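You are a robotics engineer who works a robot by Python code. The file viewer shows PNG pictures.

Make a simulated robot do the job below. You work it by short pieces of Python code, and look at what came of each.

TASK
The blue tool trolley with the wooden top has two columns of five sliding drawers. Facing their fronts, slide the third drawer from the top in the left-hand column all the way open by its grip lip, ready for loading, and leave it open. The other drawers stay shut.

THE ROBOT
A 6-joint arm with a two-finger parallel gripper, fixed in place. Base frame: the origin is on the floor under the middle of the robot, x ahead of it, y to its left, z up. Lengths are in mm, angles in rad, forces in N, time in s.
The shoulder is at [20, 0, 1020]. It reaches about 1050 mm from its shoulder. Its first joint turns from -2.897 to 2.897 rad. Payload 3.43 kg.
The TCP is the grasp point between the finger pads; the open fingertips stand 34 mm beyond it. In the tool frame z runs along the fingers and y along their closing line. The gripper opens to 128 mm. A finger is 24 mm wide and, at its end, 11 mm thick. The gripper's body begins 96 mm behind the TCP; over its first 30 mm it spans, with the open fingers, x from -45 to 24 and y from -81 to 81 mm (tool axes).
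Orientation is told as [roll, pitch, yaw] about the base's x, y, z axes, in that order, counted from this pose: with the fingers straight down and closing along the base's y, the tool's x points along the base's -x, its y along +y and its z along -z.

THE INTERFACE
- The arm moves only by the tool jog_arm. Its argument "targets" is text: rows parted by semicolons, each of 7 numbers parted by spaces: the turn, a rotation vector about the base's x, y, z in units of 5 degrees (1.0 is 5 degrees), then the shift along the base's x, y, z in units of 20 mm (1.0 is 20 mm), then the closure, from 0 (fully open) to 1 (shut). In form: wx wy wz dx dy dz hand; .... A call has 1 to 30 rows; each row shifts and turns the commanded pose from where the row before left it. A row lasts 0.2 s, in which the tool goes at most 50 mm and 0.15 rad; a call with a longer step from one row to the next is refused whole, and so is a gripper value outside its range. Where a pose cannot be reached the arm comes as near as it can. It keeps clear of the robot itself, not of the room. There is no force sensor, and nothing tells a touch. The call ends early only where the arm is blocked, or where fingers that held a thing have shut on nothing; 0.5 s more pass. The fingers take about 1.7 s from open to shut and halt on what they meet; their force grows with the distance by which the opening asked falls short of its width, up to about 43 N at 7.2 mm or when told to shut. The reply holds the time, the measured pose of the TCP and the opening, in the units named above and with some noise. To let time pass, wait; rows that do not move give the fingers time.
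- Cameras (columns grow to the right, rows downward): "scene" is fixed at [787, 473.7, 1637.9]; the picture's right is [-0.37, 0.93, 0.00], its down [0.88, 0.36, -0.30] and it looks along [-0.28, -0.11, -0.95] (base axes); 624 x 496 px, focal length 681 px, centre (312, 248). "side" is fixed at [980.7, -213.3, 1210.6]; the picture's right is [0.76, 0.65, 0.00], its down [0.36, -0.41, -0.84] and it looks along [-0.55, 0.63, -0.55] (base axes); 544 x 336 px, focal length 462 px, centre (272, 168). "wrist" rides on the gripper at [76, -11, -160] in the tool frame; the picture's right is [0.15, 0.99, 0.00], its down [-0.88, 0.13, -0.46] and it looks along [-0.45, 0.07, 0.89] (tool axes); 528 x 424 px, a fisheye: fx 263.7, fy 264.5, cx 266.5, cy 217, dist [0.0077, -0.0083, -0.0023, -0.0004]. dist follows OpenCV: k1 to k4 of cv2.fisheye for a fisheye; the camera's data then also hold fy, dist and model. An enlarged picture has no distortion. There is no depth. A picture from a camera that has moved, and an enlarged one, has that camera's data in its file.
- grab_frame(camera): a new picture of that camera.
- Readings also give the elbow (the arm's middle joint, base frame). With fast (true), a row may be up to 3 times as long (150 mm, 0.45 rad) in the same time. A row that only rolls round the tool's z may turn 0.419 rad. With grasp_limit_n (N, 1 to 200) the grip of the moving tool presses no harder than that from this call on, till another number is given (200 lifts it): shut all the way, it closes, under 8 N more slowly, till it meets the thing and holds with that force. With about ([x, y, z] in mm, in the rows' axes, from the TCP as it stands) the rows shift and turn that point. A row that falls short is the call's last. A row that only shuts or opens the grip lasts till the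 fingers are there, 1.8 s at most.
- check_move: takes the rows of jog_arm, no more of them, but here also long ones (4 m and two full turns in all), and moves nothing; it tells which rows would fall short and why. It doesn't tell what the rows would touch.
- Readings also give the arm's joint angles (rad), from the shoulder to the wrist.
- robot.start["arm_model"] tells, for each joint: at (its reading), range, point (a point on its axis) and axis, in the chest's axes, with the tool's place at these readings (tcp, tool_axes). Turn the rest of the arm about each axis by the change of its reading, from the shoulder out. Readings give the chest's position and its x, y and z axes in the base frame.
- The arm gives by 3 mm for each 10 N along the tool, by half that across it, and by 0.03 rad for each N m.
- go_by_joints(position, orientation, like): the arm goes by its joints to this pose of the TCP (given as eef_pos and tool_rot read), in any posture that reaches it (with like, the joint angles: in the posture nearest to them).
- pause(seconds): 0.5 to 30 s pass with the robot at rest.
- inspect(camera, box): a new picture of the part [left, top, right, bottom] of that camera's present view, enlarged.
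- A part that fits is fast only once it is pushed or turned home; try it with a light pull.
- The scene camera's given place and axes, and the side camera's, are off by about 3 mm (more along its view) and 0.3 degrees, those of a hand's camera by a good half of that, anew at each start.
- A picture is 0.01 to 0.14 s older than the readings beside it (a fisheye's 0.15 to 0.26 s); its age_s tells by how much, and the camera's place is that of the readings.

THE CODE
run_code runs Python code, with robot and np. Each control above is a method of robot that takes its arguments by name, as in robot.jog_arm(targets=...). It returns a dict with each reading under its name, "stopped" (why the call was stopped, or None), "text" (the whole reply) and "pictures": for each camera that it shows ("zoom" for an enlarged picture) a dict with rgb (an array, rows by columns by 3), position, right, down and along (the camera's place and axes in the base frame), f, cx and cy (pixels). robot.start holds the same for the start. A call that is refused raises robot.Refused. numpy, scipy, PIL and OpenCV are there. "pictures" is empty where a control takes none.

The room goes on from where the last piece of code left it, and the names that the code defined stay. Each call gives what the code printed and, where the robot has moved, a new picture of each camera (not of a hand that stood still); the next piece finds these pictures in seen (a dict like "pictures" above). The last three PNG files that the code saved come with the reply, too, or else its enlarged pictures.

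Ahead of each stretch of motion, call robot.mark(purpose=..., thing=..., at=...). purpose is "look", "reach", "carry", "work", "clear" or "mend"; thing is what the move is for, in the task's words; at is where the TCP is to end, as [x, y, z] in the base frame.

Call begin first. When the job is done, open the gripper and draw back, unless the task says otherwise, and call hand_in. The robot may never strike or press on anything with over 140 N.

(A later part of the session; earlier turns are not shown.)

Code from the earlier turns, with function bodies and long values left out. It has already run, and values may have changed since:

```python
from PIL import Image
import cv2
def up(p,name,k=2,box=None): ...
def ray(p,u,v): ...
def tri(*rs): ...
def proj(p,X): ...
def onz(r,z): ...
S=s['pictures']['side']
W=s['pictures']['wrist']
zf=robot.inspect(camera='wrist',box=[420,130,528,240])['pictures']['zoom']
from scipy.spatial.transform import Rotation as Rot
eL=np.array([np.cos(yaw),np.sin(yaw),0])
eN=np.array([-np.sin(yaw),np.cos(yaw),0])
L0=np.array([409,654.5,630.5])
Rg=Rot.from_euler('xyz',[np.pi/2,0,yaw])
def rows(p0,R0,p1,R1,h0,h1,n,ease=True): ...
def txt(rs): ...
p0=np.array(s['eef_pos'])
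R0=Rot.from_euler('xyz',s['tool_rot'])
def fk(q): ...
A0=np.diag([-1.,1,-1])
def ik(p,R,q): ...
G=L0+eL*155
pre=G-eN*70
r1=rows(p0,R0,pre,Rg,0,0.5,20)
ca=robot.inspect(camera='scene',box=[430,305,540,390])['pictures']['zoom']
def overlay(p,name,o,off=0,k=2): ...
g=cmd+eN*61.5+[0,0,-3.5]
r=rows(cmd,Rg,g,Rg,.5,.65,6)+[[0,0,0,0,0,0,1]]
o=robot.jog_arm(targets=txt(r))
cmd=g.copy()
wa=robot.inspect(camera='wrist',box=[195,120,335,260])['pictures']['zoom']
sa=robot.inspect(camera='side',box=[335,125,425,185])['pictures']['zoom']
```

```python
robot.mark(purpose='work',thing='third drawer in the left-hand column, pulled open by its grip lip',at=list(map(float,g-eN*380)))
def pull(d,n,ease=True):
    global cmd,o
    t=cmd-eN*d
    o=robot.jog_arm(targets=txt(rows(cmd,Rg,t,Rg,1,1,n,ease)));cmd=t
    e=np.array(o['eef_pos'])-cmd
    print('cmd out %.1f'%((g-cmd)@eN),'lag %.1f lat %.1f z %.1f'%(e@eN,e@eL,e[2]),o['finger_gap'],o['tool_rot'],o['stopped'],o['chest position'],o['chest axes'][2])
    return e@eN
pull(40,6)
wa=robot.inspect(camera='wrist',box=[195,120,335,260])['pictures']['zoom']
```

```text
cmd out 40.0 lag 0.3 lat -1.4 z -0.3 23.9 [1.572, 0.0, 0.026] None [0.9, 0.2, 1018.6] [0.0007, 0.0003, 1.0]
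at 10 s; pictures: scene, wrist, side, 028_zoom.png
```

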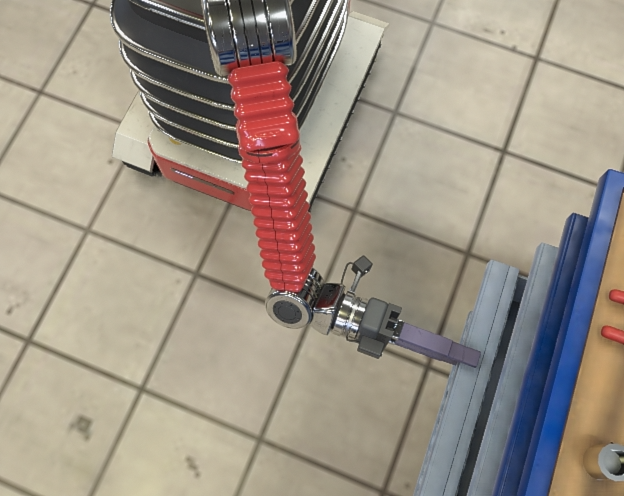

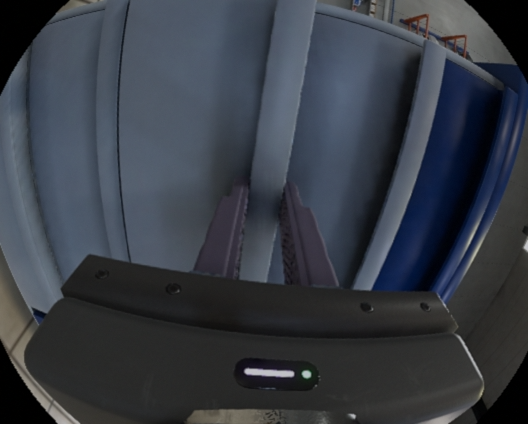

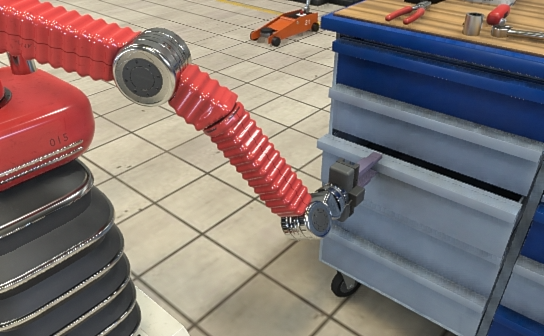

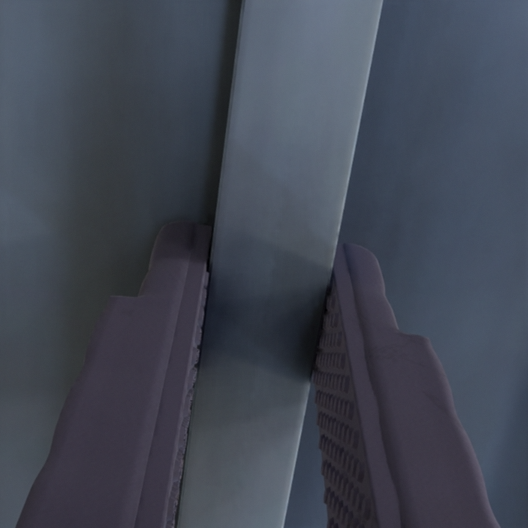

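```python
X,_=tri(ray(zf,60,181),ray(S,320,259));print(X,_)
print(onz(ray(zf,528,240),X[2]))
import os;print(os.listdir('.'))
im=Image.open('004_zoom.png');print(im.info)
im.crop((264,40,528,160)).resize((1320,600),Image.BICUBIC).save('a.png')
up(W,'b.png',8,[410,120,528,210])
```

```text
[393.1 694.4 163.6] [4.4, 4.4]
[ 366.6 1492.5  163.6]
['now.json', '.link', '.new', 'a.png', '.mark', 'c.png', '.shown', 'printed.txt', 'pics', 'b.png']
Traceback (most recent call last):
  File "code11", line 5, in <module>
    im=Image.open('004_zoom.png');print(im.info)
FileNotFoundError: [Errno 2] No such file or directory: '004_zoom.png'
at 10 s; pictures: none, as the robot has not moved
```

```python
pull(210,14)
```

```text
cmd out 250.0 lag -1.2 lat -0.5 z 0.5 23.9 [1.572, 0.0, 0.026] None [1.0, 0.2, 1018.6] [0.0008, 0.0002, 1.0]
at 13 s; pictures: scene, wrist, side
```

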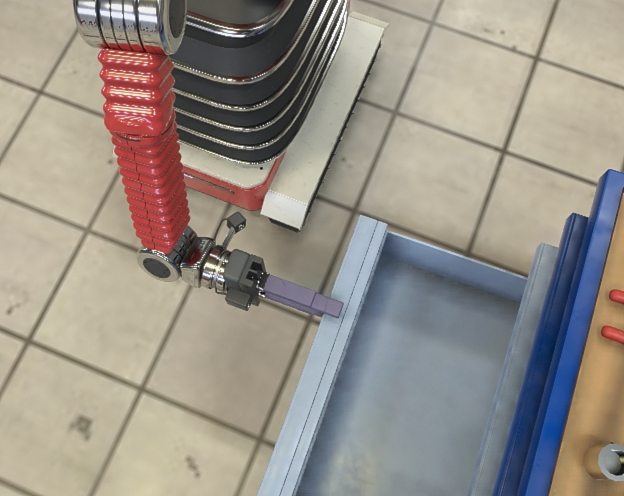

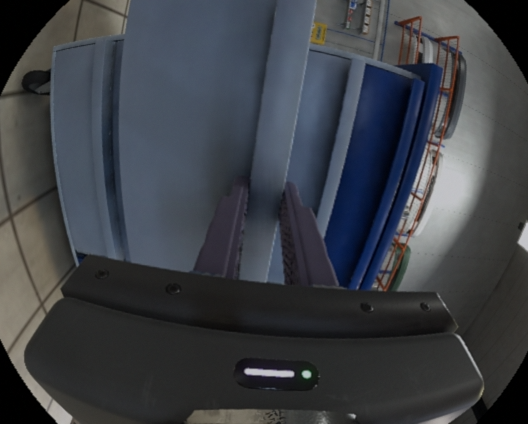

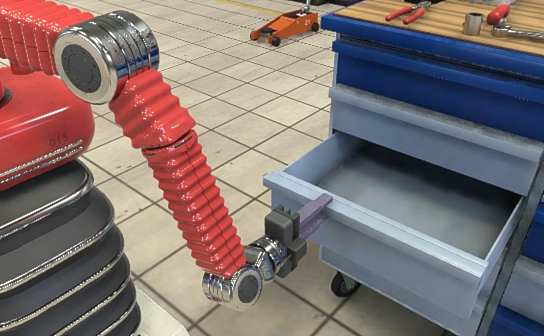

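```python
sa=robot.inspect(camera='side',box=[310,110,440,200])['pictures']['zoom']
ca=robot.inspect(camera='scene',box=[340,195,444,275])['pictures']['zoom']
a=(255*(sa['rgb']/255.)**0.6).astype(np.uint8)
up({'rgb':a},'a.png');overlay(ca,'b.png',o,250)
# side panel's far edge vs side plane
for u,v in((528,240),(300,208)):
    oo,d=ray(zf,u,v)
    P0=onz(ray(zf,60,181),163)
    t=((P0-oo)@eL)/(d@eL);print(P0,oo+t*d)
up(W,'c.png',8,[410,120,528,210])
```

```text
[392.2 689.4 163. ] [ 366.6 1492.7  163.5]
[392.2 689.4 163. ] [ 374.7 1238.1   38.2]
at 13 s; pictures: a.png, b.png, c.png
```

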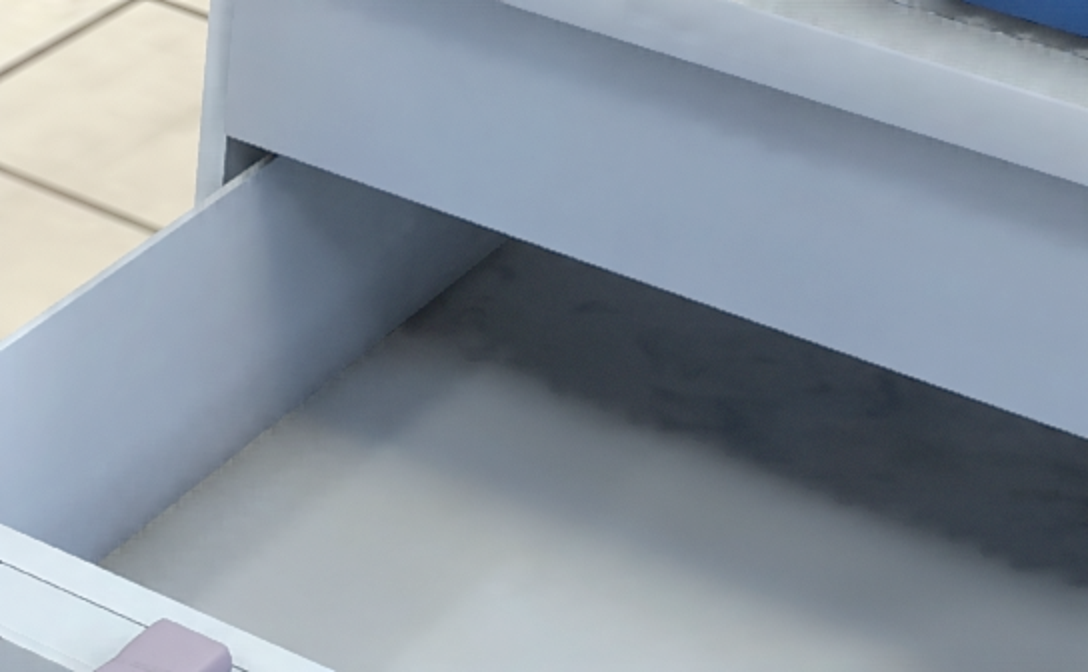

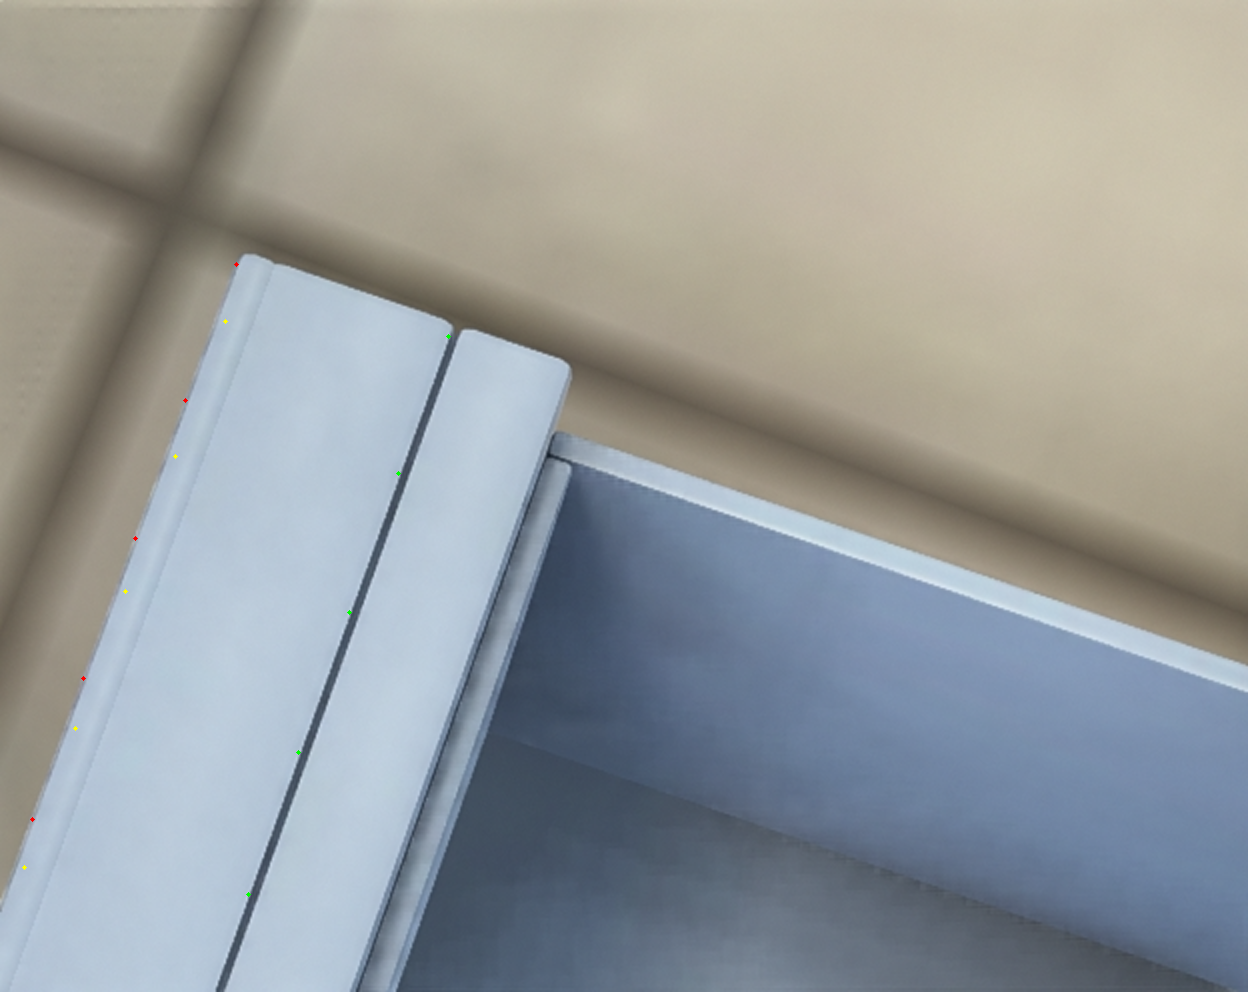

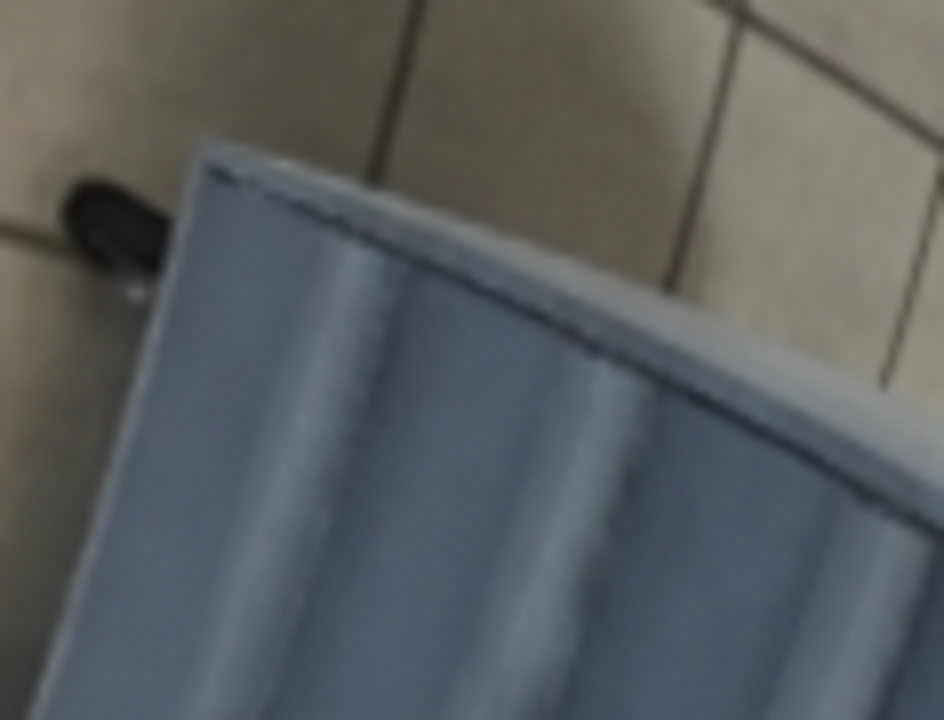

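```python
print(onz(ray(W,497,150),0))
pull(80,8)
sa=robot.inspect(camera='side',box=[310,110,440,200])['pictures']['zoom']
a=(255*(sa['rgb']/255.)**0.6).astype(np.uint8)
up({'rgb':a},'a.png')
```

```text
[ 332.7 1264.7    0. ]
cmd out 330.0 lag 1.1 lat 0.1 z 1.3 23.9 [1.571, 0.0, 0.028] None [1.0, 0.1, 1018.6] [0.0008, 0.0001, 1.0]
at 15 s; pictures: scene, wrist, side, a.png
```

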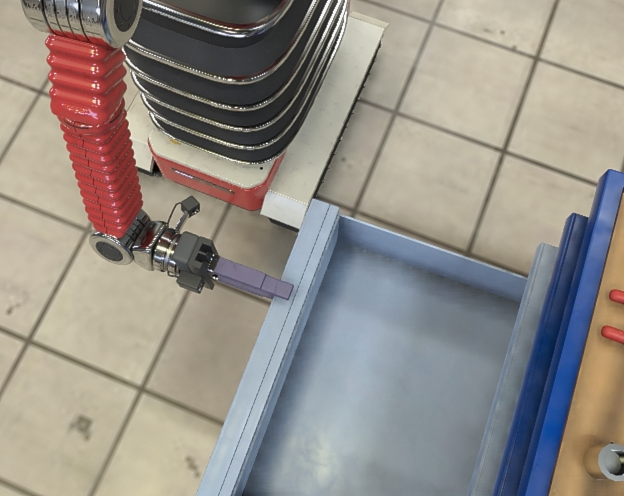

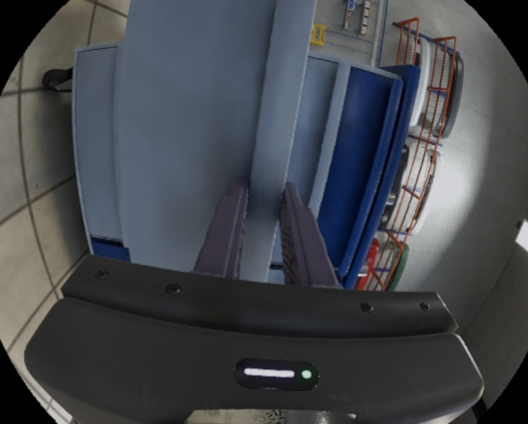

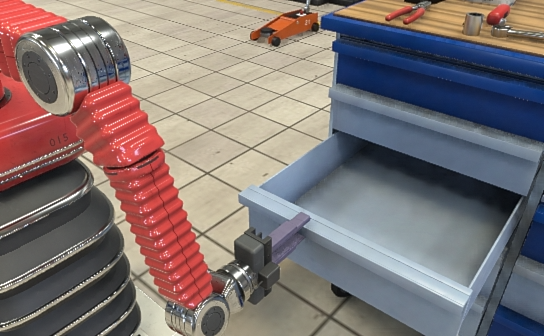

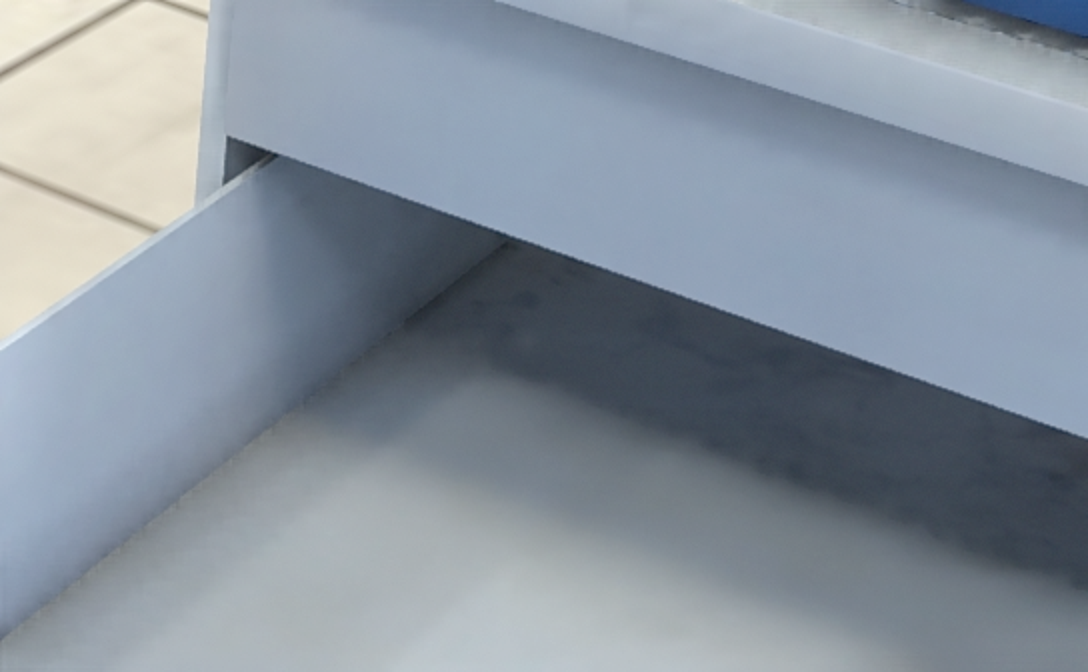

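```python
for i in range(7):
    lag=pull(18,2,False)
    if lag>3 or o['stopped'] or o['finger_gap']<20: break
sa=robot.inspect(camera='side',box=[310,110,440,200])['pictures']['zoom']
a=(255*(sa['rgb']/255.)**0.6).astype(np.uint8)
up({'rgb':a},'a.png')
wa=robot.inspect(camera='wrist',box=[195,120,335,260])['pictures']['zoom'];up(wa,'b.png',1)
```

```text
cmd out 348.0 lag -0.4 lat 0.5 z 0.1 23.9 [1.571, 0.0, 0.028] None [1.0, 0.1, 1018.6] [0.0008, 0.0001, 1.0]
cmd out 366.0 lag -0.3 lat 0.1 z 0.9 23.9 [1.571, 0.0, 0.028] None [0.7, -0.4, 1018.8] [0.0009, 0.0002, 1.0]
cmd out 384.0 lag 0.3 lat 0.2 z 0.8 23.9 [1.571, 0.0, 0.028] None [0.6, -0.4, 1018.8] [0.0008, 0.0001, 1.0]
cmd out 402.0 lag -1.1 lat 0.5 z 1.1 23.9 [1.571, 0.0, 0.028] None [0.6, -0.4, 1018.8] [0.0009, 0.0001, 1.0]
cmd out 420.0 lag 0.1 lat 0.6 z 1.4 23.9 [1.571, 0.0, 0.03] None [0.7, -0.4, 1018.8] [0.0009, 0.0001, 1.0]
cmd out 438.0 lag -0.3 lat -0.5 z 0.8 23.9 [1.571, 0.0, 0.03] None [0.6, -0.4, 1018.8] [0.0008, 0.0001, 1.0]
cmd out 456.0 lag -1.0 lat 0.4 z 0.5 23.9 [1.571, 0.0, 0.03] None [0.7, -0.4, 1018.8] [0.0009, 0.0001, 1.0]
at 20 s; pictures: scene, wrist, side, a.png, b.png
```

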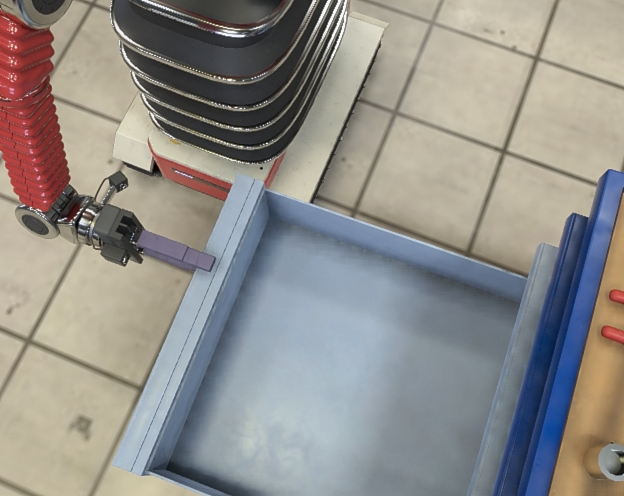

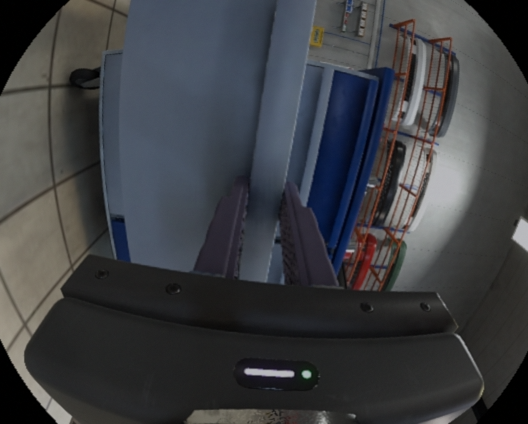

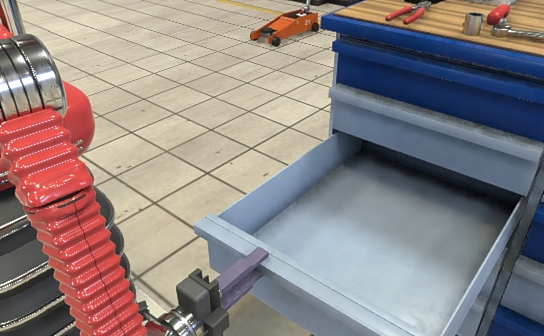

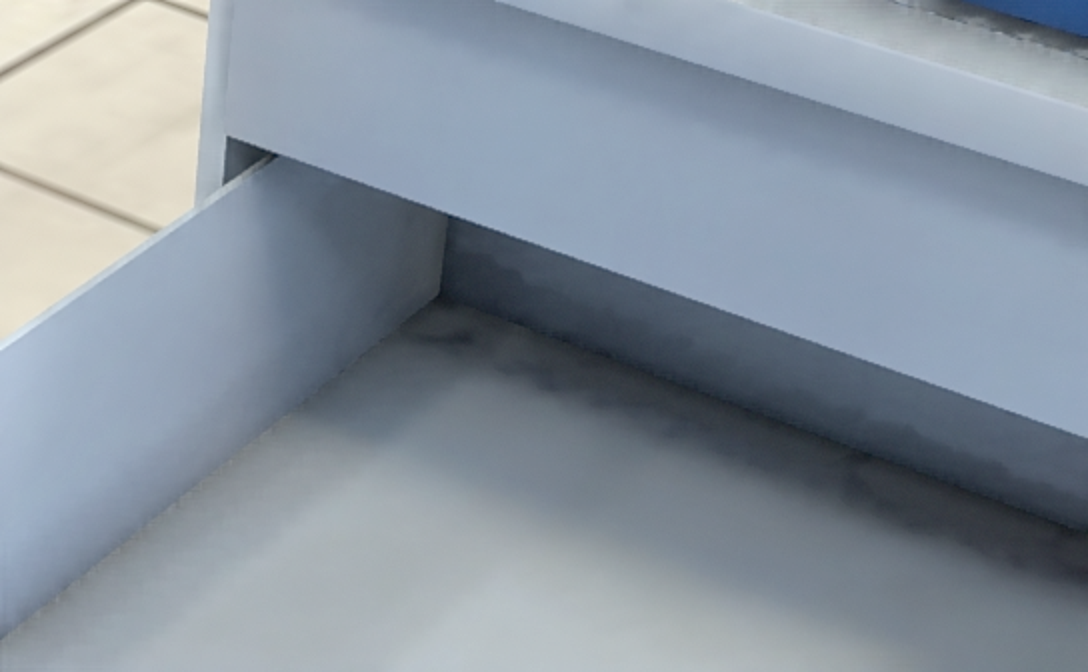

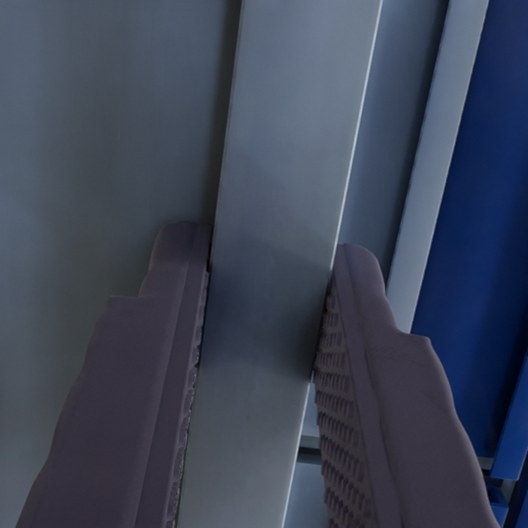

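```python
oo,d=ray(sa,220,148);P0=L0+eL*15
X=oo+d*((P0-oo)@eL)/(d@eL);print('back corner',X,(X-L0)@eN-29)
print('lift pad',onz(ray(W,48,163),120))
print(robot.check_move(targets=txt(rows(cmd,Rg,cmd-eN*240,Rg,1,1,6,False)))['text'])
for i in range(8):
    lag=pull(16,2,False)
    if lag>3 or o['stopped'] or o['finger_gap']<20: break
sa=robot.inspect(camera='side',box=[310,110,440,200])['pictures']['zoom']
a=(255*(sa['rgb']/255.)**0.6).astype(np.uint8)
up({'rgb':a},'a.png')
wa=robot.inspect(camera='wrist',box=[195,120,335,260])['pictures']['zoom'];up(wa,'b.png',1)
```

```text
back corner [418.3 834.1 519.2] 150.16479262487647
lift pad [ 712.  -923.6  120. ]
every row is in reach
cmd out 472.0 lag -0.9 lat 1.1 z 1.6 23.9 [1.571, 0.0, 0.03] None [0.7, -0.4, 1018.8] [0.0009, 0.0001, 1.0]
cmd out 488.0 lag -0.6 lat 1.0 z 0.2 23.9 [1.571, 0.0, 0.03] None [0.6, -0.4, 1018.8] [0.0009, 0.0001, 1.0]
cmd out 504.0 lag -0.6 lat 0.2 z 0.7 23.9 [1.571, 0.0, 0.03] None [0.7, -0.4, 1018.8] [0.0009, 0.0001, 1.0]
cmd out 520.0 lag -0.5 lat 1.2 z 2.0 23.9 [1.571, 0.0, 0.03] None [0.6, -0.4, 1018.8] [0.0008, 0.0001, 1.0]
cmd out 536.0 lag 11.5 lat 0.7 z 1.8 23.9 [1.571, 0.0, 0.03] None [0.7, -0.2, 1018.8] [0.0009, 0.0004, 1.0]
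at 24 s; pictures: scene, wrist, side, a.png, b.png
```

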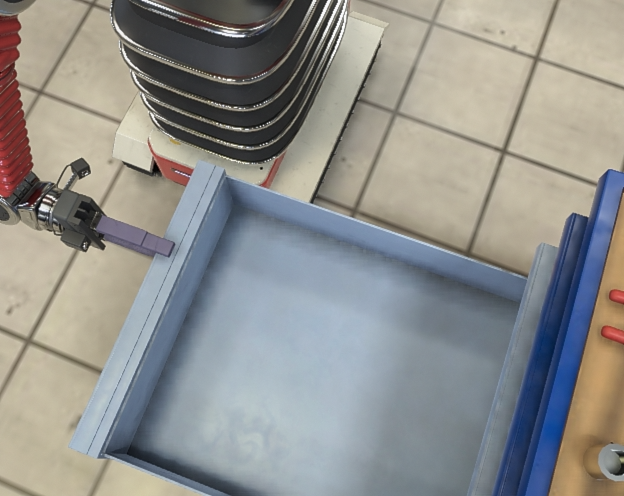

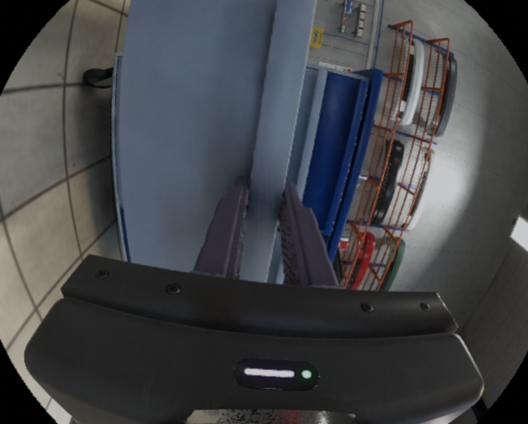

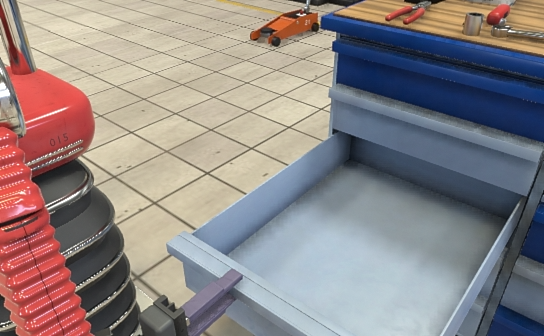

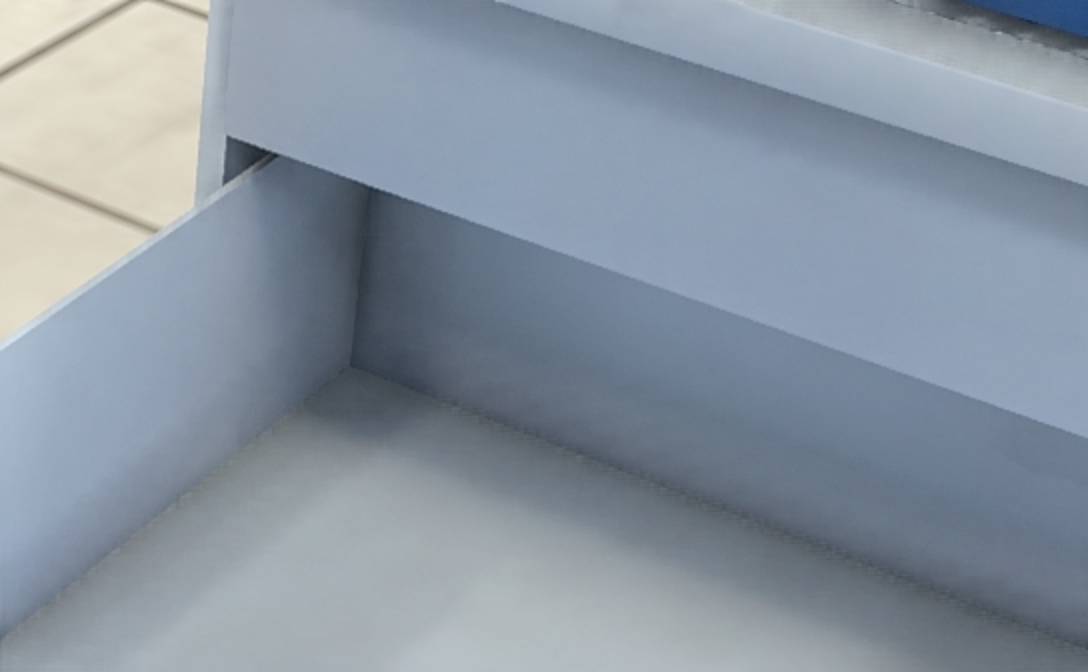

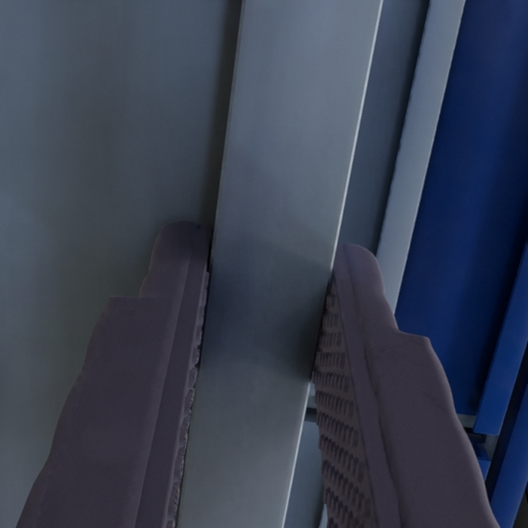

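```python
cb=robot.inspect(camera='scene',box=[165,140,269,220])['pictures']['zoom']
t=cmd-eN*85
robot.mark(purpose='clear',thing='grip lip of the open third drawer',at=list(map(float,t)))
o=robot.jog_arm(targets=txt([[0,0,0,0,0,0,.6]]+rows(cmd,Rg,t,Rg,.6,0,7)));cmd=t;print(o['text'],cmd)
cc=robot.inspect(camera='scene',box=[165,140,269,220])['pictures']['zoom']
Image.fromarray(np.hstack([cb['rgb'],cc['rgb']])).save('a.png')
overlay(cc,'b.png',o,524,1)
```

```text
time: 26.9
eef_pos: [583.6, 28.6, 630.0]
tool_rot: [1.569, 0.001, 0.025]
finger_gap: 127.7
joint angles: [0.372, 1.585, 0.0, 1.098, 1.21, 1.744, -1.141]
elbow: [391.7, -143.3, 973.2]
joints allow a turn about the tool's z of: [4.014, -1.745]
chest position: [0.3, -0.5, 1018.8]
chest axes: [[1.0, 0.0, -0.0005], [0.0, 1.0, 0.0], [0.0005, 0.0, 1.0]] [584.   30.3 627. ]
at 27 s; pictures: scene, wrist, side, a.png, b.png
```

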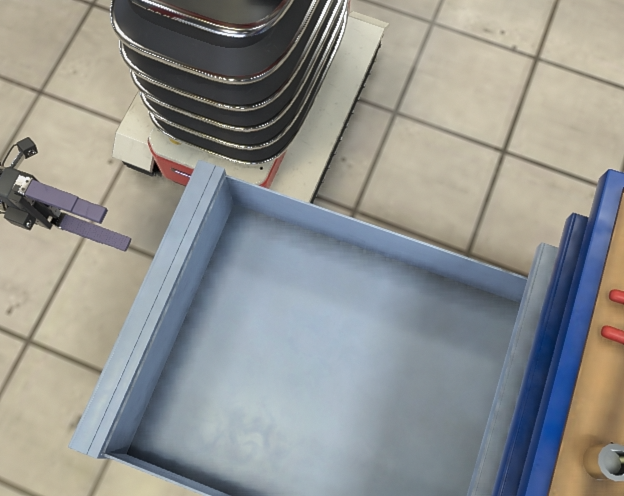

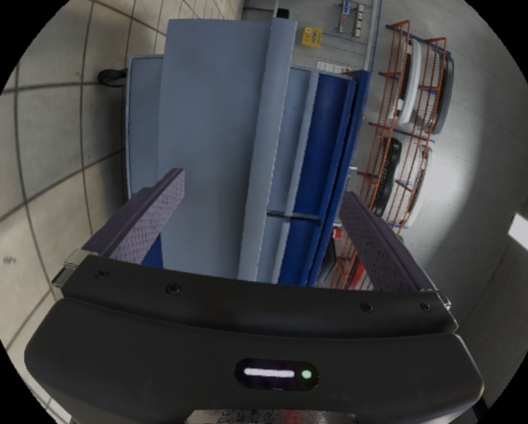

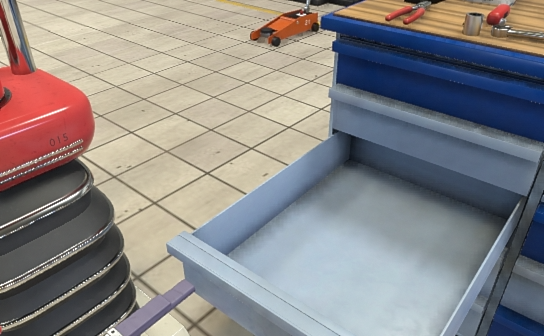

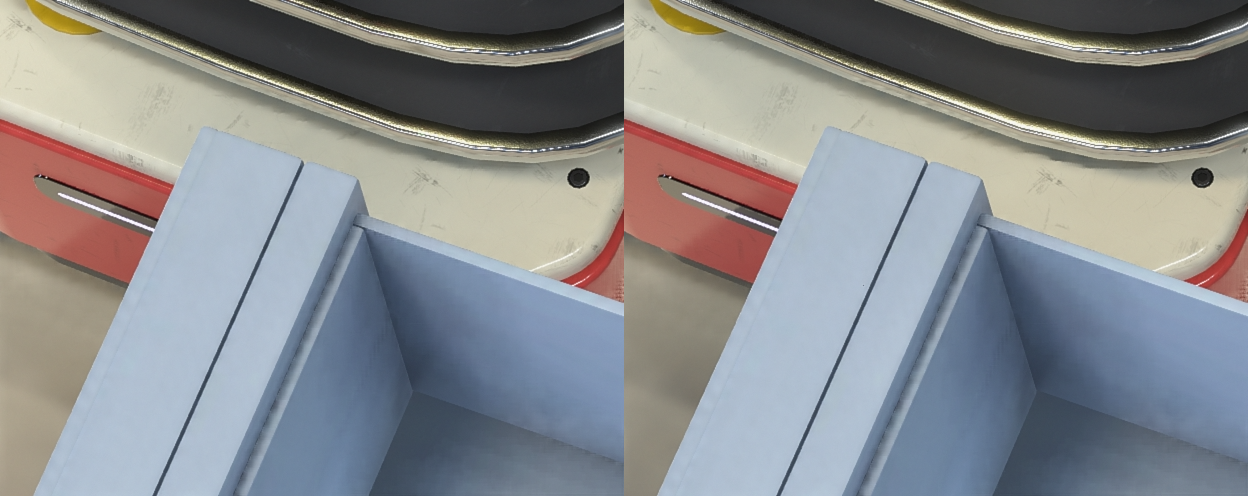

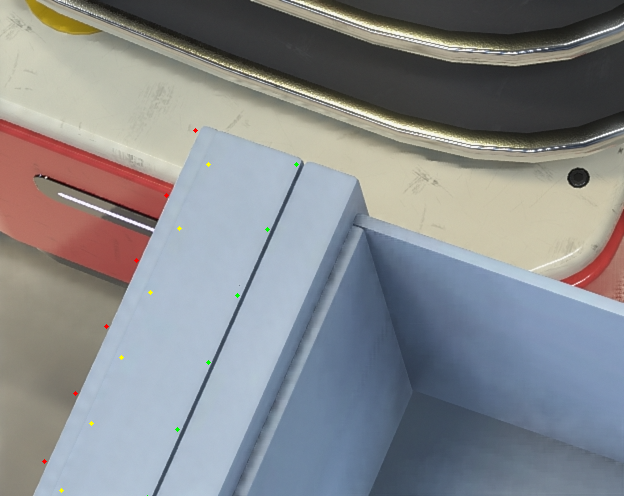

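Request:
hand_in()

```text
Handed in.
```

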